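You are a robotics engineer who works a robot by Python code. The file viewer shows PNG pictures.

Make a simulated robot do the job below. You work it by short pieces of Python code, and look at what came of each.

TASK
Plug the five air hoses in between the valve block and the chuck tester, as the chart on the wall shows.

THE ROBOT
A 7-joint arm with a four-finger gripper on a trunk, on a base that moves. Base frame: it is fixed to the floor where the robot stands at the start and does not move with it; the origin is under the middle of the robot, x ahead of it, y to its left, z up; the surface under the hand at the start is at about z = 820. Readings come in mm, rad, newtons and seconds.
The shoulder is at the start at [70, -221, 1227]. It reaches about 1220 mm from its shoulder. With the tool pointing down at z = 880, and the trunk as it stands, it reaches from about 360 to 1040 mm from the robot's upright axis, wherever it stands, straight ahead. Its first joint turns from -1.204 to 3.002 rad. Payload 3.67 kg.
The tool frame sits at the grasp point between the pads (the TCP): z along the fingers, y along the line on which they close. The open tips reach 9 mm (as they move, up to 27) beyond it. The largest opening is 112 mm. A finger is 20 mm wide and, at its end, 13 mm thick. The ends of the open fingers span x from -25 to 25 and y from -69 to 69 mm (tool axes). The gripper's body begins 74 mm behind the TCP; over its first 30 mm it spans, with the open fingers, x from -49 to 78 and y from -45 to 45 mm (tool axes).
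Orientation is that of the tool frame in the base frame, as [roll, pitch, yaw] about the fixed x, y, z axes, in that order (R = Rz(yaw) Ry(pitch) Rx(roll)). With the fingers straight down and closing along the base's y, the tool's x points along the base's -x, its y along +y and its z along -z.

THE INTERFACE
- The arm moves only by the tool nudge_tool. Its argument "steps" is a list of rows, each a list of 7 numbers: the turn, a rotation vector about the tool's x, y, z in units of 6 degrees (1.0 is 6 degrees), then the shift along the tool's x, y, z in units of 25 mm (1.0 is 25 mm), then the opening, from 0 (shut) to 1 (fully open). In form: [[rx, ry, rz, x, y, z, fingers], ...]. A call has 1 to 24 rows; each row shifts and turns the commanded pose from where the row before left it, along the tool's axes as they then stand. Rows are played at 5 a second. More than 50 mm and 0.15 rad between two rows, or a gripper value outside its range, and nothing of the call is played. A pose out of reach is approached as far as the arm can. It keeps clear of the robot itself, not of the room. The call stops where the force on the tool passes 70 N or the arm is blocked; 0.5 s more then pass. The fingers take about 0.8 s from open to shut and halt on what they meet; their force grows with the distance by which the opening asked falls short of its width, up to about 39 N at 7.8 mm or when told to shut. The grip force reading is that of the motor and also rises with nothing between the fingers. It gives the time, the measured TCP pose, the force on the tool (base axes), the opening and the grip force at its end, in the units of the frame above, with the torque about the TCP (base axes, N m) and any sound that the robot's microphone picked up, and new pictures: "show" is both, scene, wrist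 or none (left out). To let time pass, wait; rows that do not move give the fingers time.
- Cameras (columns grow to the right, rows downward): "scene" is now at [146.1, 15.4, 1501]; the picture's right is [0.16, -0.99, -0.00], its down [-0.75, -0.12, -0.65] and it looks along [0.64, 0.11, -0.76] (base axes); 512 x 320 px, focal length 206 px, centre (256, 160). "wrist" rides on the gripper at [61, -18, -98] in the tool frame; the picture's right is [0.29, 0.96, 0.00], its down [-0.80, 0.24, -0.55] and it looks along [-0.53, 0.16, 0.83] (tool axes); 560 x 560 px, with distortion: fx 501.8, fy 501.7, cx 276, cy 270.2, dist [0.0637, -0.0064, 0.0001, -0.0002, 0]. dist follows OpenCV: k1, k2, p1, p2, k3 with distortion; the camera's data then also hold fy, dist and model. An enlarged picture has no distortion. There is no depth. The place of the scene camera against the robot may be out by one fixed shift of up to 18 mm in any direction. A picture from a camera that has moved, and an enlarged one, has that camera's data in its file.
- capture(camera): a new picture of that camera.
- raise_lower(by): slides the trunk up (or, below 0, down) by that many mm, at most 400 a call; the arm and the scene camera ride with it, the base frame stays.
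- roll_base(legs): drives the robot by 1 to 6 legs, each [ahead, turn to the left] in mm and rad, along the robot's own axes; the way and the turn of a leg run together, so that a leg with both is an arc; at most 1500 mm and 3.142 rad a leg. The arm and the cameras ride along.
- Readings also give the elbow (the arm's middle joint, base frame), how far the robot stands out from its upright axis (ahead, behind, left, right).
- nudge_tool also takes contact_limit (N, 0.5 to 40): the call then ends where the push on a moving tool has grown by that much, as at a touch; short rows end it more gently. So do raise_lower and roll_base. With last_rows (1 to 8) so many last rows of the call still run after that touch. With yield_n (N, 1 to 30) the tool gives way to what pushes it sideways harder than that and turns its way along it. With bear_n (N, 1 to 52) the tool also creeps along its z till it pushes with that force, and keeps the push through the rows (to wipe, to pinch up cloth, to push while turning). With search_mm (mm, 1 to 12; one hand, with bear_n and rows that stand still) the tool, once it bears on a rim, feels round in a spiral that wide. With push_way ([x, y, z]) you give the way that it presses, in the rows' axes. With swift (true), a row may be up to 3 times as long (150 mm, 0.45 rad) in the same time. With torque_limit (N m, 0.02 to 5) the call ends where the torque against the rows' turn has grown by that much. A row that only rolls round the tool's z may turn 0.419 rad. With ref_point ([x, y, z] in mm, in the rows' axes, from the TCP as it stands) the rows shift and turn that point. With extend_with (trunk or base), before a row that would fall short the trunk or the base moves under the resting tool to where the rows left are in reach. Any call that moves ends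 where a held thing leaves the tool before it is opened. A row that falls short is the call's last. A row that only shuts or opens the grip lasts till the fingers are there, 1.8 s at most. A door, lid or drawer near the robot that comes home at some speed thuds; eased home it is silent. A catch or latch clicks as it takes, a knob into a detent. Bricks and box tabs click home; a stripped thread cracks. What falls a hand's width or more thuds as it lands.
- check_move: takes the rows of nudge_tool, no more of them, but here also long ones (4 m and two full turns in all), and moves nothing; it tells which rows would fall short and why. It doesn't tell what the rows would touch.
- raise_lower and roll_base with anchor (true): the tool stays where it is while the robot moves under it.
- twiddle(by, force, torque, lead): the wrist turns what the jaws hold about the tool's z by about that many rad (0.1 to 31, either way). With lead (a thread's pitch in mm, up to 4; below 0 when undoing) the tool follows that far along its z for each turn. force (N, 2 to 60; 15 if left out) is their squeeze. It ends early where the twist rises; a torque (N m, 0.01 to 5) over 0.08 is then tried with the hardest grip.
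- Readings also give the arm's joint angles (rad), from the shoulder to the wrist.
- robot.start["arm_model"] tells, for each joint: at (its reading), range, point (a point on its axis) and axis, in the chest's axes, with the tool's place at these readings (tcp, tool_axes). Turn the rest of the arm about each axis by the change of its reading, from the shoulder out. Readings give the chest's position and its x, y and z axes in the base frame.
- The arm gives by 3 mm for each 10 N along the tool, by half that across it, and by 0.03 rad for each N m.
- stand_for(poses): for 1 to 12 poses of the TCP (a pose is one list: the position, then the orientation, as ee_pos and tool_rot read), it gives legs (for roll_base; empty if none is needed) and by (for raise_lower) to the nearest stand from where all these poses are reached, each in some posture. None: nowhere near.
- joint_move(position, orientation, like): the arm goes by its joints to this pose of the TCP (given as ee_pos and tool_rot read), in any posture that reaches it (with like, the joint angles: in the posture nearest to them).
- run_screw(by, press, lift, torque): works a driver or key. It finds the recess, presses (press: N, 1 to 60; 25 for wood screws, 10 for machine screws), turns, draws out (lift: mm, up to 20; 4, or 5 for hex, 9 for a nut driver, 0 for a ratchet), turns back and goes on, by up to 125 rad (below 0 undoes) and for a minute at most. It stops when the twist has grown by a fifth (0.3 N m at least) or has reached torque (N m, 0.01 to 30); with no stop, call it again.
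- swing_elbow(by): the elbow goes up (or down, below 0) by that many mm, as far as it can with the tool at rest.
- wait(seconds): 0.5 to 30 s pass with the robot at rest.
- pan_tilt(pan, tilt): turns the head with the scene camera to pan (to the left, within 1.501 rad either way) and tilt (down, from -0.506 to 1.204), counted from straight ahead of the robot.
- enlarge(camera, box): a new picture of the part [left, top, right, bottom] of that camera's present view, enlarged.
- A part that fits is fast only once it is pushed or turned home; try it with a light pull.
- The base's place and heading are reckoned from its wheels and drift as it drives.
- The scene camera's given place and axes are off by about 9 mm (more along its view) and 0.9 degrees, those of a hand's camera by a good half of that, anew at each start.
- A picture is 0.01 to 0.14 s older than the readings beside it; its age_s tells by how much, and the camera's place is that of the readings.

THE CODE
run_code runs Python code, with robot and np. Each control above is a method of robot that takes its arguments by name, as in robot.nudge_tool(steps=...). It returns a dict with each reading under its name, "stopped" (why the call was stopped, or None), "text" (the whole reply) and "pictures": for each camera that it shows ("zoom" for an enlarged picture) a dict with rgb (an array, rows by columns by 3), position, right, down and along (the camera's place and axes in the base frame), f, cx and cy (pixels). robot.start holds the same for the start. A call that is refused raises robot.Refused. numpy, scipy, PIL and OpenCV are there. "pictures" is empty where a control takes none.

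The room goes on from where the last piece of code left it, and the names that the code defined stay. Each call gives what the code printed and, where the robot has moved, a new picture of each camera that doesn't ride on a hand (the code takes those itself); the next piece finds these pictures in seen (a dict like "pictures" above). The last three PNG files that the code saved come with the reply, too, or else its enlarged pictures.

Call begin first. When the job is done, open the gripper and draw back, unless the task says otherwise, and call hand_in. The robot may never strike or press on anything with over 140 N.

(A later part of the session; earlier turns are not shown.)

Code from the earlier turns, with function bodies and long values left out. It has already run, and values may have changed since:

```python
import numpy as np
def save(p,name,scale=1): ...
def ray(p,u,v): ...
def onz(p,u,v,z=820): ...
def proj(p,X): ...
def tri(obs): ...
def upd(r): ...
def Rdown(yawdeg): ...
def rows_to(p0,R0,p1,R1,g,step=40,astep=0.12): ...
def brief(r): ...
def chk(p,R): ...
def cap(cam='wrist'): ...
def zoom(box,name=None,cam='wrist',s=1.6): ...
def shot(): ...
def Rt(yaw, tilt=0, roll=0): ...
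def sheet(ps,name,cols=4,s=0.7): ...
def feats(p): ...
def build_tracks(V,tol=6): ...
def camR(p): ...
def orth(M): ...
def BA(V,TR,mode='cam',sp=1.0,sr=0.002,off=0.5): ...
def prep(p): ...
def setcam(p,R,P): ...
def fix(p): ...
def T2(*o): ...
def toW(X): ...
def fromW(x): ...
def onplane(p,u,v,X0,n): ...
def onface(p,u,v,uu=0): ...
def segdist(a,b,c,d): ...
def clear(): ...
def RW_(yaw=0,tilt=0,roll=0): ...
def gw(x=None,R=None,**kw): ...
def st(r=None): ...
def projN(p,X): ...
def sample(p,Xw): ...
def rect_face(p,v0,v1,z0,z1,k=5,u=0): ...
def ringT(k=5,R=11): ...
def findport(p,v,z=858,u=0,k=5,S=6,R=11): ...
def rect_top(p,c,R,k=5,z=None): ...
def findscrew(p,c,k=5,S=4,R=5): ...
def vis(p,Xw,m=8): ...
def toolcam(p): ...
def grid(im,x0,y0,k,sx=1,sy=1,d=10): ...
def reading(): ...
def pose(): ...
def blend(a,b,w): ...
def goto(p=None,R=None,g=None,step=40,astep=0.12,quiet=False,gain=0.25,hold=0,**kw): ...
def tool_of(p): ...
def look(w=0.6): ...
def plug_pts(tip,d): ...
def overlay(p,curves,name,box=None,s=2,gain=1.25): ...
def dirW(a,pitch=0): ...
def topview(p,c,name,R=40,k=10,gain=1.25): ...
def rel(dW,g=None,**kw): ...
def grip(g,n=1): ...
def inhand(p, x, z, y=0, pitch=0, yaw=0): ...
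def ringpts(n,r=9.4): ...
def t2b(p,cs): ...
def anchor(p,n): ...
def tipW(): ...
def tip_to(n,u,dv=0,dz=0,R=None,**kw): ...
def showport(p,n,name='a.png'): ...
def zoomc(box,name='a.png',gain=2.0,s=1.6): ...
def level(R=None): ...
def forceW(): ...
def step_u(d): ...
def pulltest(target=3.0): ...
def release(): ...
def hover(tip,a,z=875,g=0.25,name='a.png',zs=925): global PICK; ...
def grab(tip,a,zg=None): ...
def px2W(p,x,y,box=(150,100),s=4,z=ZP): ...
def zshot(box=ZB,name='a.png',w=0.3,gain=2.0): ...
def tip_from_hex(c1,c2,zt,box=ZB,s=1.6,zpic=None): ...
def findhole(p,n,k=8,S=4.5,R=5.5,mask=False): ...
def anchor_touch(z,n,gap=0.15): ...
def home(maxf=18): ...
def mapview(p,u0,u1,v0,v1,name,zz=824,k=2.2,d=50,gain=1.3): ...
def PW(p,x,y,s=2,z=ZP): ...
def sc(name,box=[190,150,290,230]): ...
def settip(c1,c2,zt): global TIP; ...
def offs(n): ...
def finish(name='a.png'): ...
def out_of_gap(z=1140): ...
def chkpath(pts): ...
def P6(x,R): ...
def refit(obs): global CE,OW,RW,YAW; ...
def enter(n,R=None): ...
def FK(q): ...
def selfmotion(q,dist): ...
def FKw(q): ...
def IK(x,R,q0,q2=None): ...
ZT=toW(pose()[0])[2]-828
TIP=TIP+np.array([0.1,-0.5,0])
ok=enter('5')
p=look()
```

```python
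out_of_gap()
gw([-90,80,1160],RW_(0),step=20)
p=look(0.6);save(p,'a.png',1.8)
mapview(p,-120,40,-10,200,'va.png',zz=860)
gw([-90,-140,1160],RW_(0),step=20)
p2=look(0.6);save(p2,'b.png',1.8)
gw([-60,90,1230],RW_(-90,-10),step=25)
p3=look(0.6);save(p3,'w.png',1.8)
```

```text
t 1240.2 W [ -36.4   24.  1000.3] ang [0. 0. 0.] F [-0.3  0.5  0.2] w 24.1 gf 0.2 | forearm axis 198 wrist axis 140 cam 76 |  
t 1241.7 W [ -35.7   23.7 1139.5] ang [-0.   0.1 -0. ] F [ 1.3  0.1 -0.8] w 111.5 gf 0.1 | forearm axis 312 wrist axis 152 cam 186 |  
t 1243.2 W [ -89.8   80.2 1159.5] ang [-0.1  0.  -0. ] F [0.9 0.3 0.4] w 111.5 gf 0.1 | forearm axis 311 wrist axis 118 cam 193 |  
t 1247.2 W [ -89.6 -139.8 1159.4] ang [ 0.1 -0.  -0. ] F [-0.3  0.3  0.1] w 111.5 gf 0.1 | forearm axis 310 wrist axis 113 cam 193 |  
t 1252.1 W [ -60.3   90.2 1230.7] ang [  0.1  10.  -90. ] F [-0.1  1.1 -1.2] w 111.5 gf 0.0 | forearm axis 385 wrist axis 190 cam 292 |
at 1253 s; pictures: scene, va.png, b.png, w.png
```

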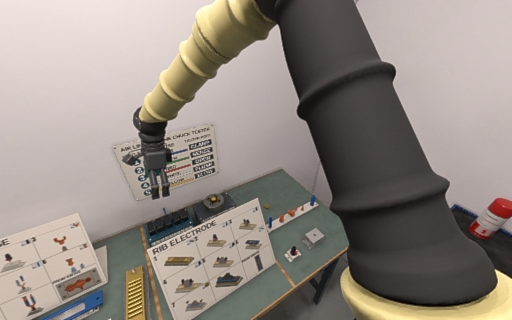

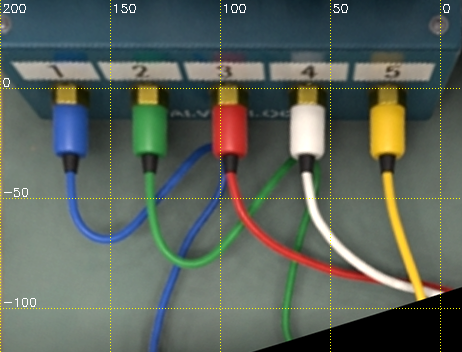

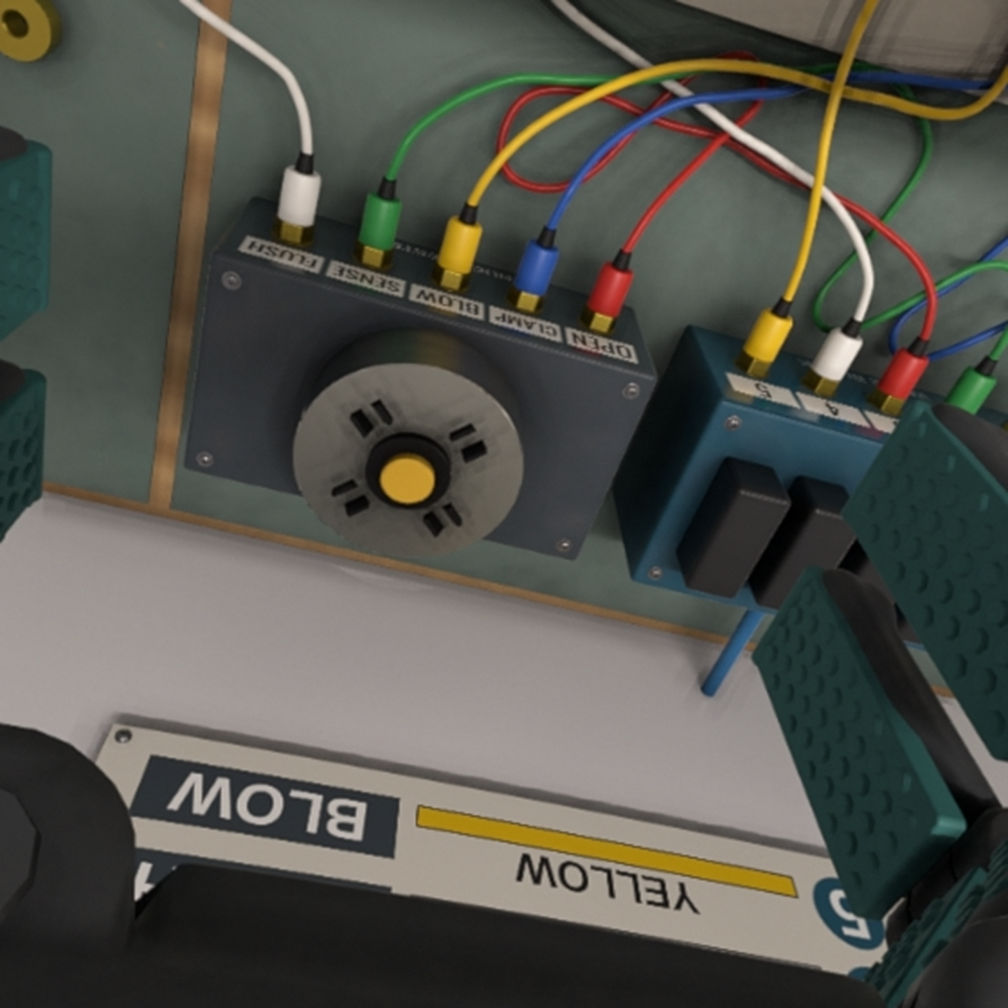

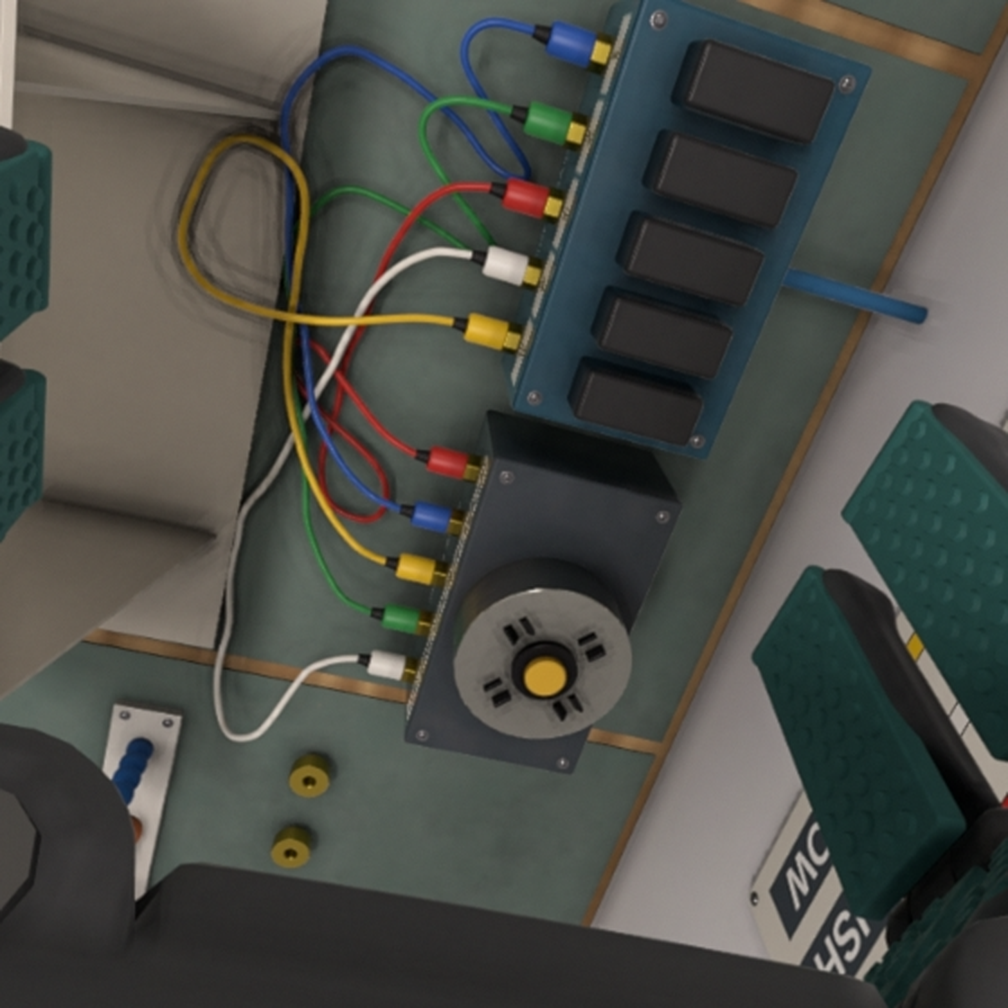

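```python
gw([10,175,1100],RW_(-90,0),g=1.0,step=20)
p=look(0.6)
mapview(p,-50,20,0,190,'a.png',zz=862,k=5.3)
gw([10,-50,1100],RW_(-90,0),g=1.0,step=20)
p2=look(0.6)
mapview(p2,-50,20,-222,-32,'b.png',zz=862,k=5.3)
print(toW(p['position']),toW(p2['position']))
```

```text
t 1255.4 W [  10.   174.9 1099.7] ang [  0.    0.1 -90. ] F [ 0.  -0.6 -0.6] w 111.5 gf 0.0 | forearm axis 305 wrist axis 192 cam 225 |  
t 1259.3 W [   9.3  -50.  1100.2] ang [ -0.   0. -90.] F [-0.1 -0.3  0.3] w 111.5 gf 0.0 | forearm axis 302 wrist axis 185 cam 212 |  
[  -6.341  240.769 1200.387] [  -7.743   16.27  1201.355]
at 1260 s; pictures: scene, a.png, b.png
```

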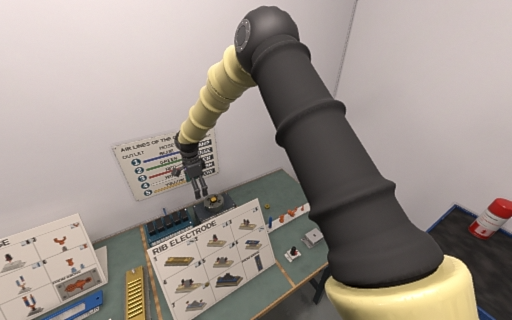

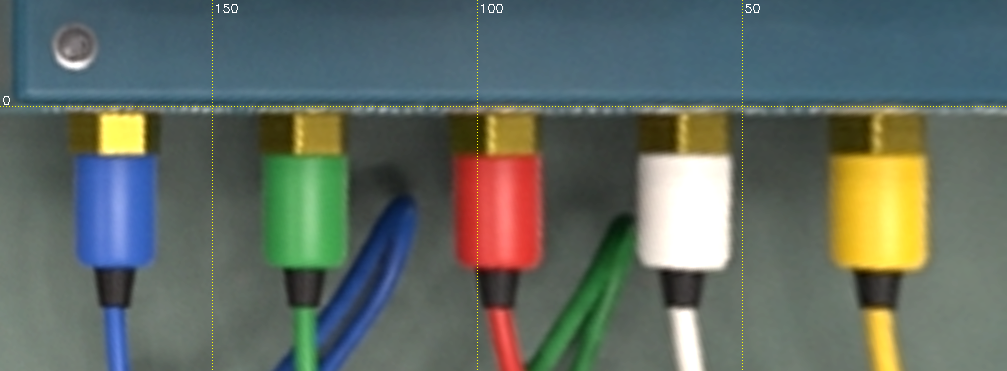

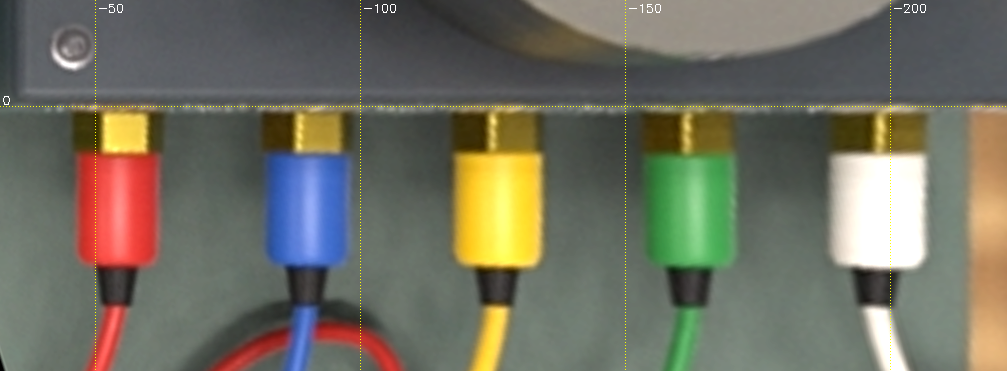

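```python
gw([-20,-120,1260],RW_(-45,0),g=1.0,step=25)
gw([-120,-380,1280],RW_(0,0),g=1.0,step=25)
r=robot.wait(seconds=3);print(r['text'])
sc('a.png',[100,110,240,210])
sc('b.png',[0,100,380,320])
from PIL import Image
Image.fromarray(robot.start['pictures']['scene']['rgb']).resize((1024,640),Image.LANCZOS).save('c.png')
```

```text
t 1262.3 W [ -19.7 -120.  1259.4] ang [ -0.1  -0.1 -44.9] F [-0.3  0.1  0.5] w 111.5 gf 0.2 | forearm axis 427 wrist axis 235 cam 305 |  
t 1265.7 W [-120.1 -380.9 1281. ] ang [ 0.1 -0.   0. ] F [ 1.   0.1 -0.6] w 111.5 gf 0.1 | forearm axis 446 wrist axis 248 cam 354 |  
t: 1268.7
ee_pos: [883.8, -471.0, 1284.1]
tool_rot: [3.138, 0.0, -3.029]
force: [0.4, -0.1, -0.1]
mean force: [0.0, 0.05, -0.1]
ft_torque: [-0.01, -0.01, 0.0]
grip_width: 111.5
grasp_force: 0.0
joint angles: [2.508, 0.815, 0.386, 1.642, -0.965, -1.192, 0.225]
elbow: [442.6, -593.3, 1662.0]
trunk travel left (down, up): [-836.0, 4.0]
robot x, y, heading: [131.8, -1.7, -0.005]
stands out: [813.0, 280.0, 300.0, 686.0]
chest position: [132.6, -1.5, 1386.6]
chest axes: [[1.0, -0.0027, -0.0003], [0.0027, 1.0, 0.0007], [0.0003, -0.0007, 1.0]]
head pan, tilt: [-0.452, 0.602]
at 1269 s; pictures: scene, a.png, b.png, c.png
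```

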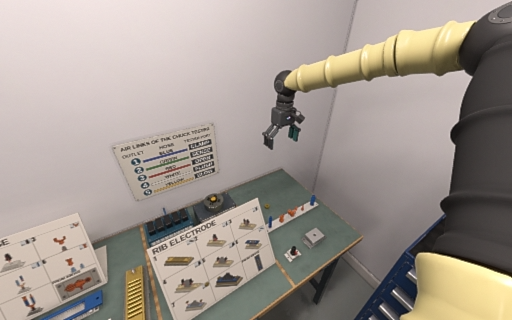

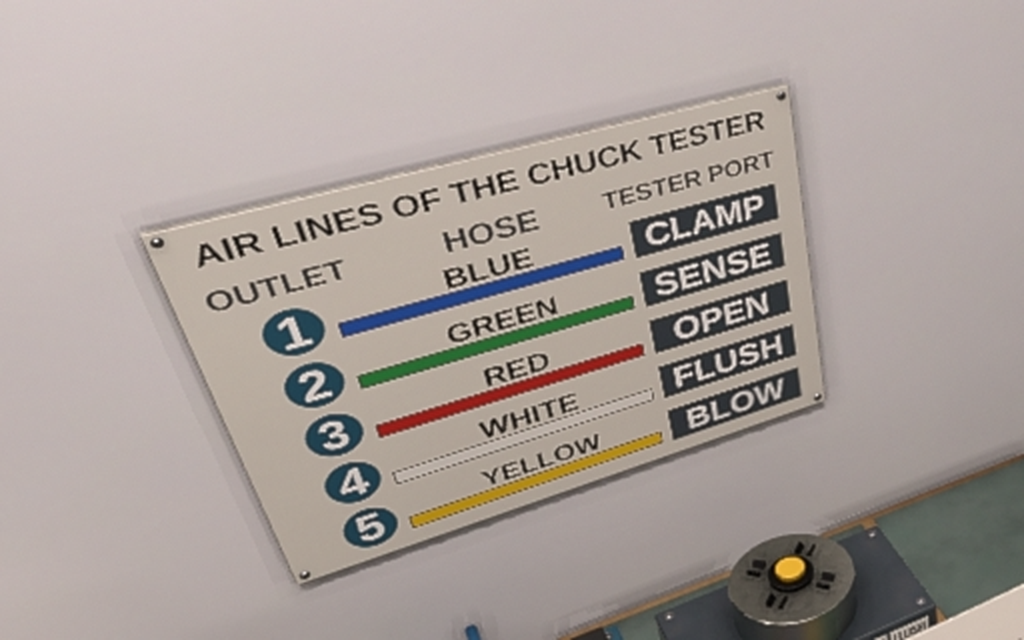

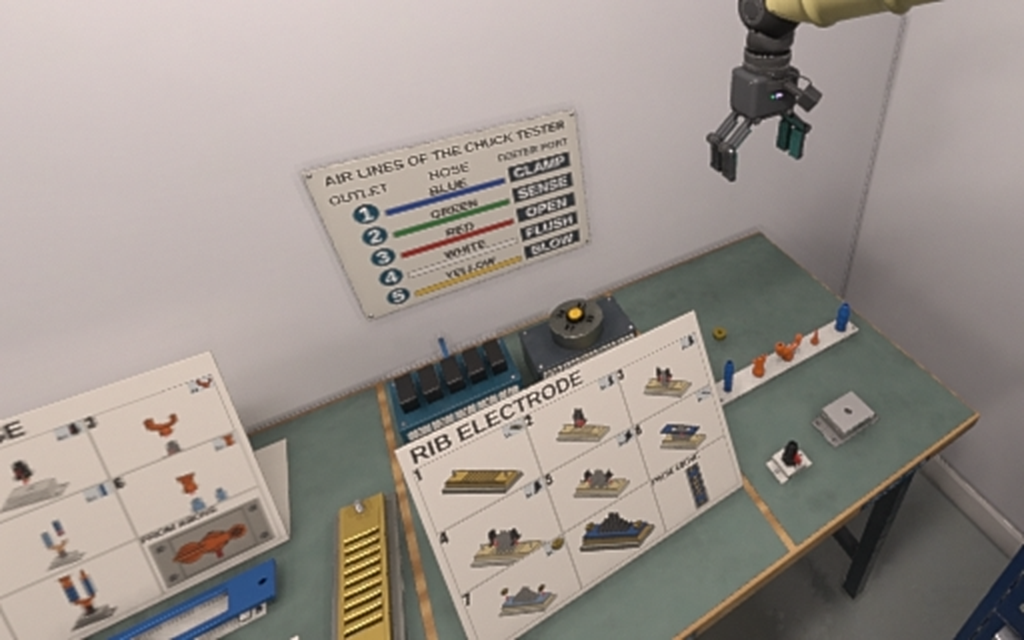

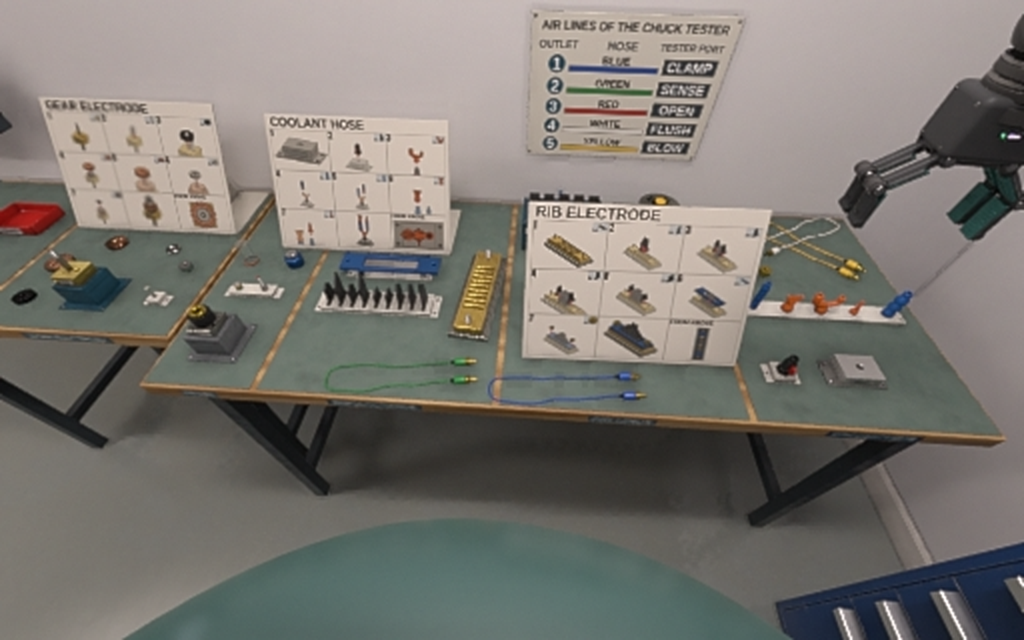

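```python
r=robot.pan_tilt(pan=0.17,tilt=0.86)
Image.fromarray(r['pictures']['scene']['rgb']).resize((1024,640),Image.LANCZOS).save('a.png')
```

```text
at 1270 s; pictures: scene, a.png
```

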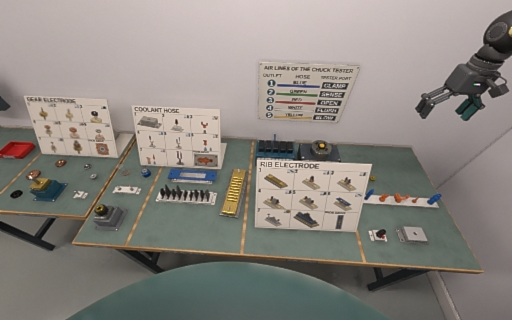

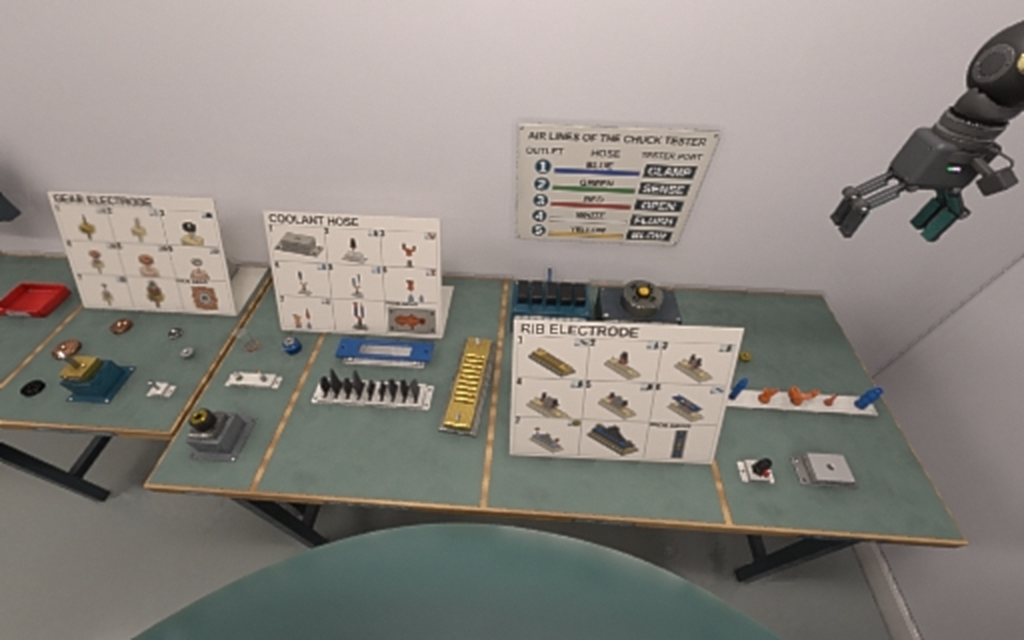

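Request:
hand_in()

```text
Handed in.
```

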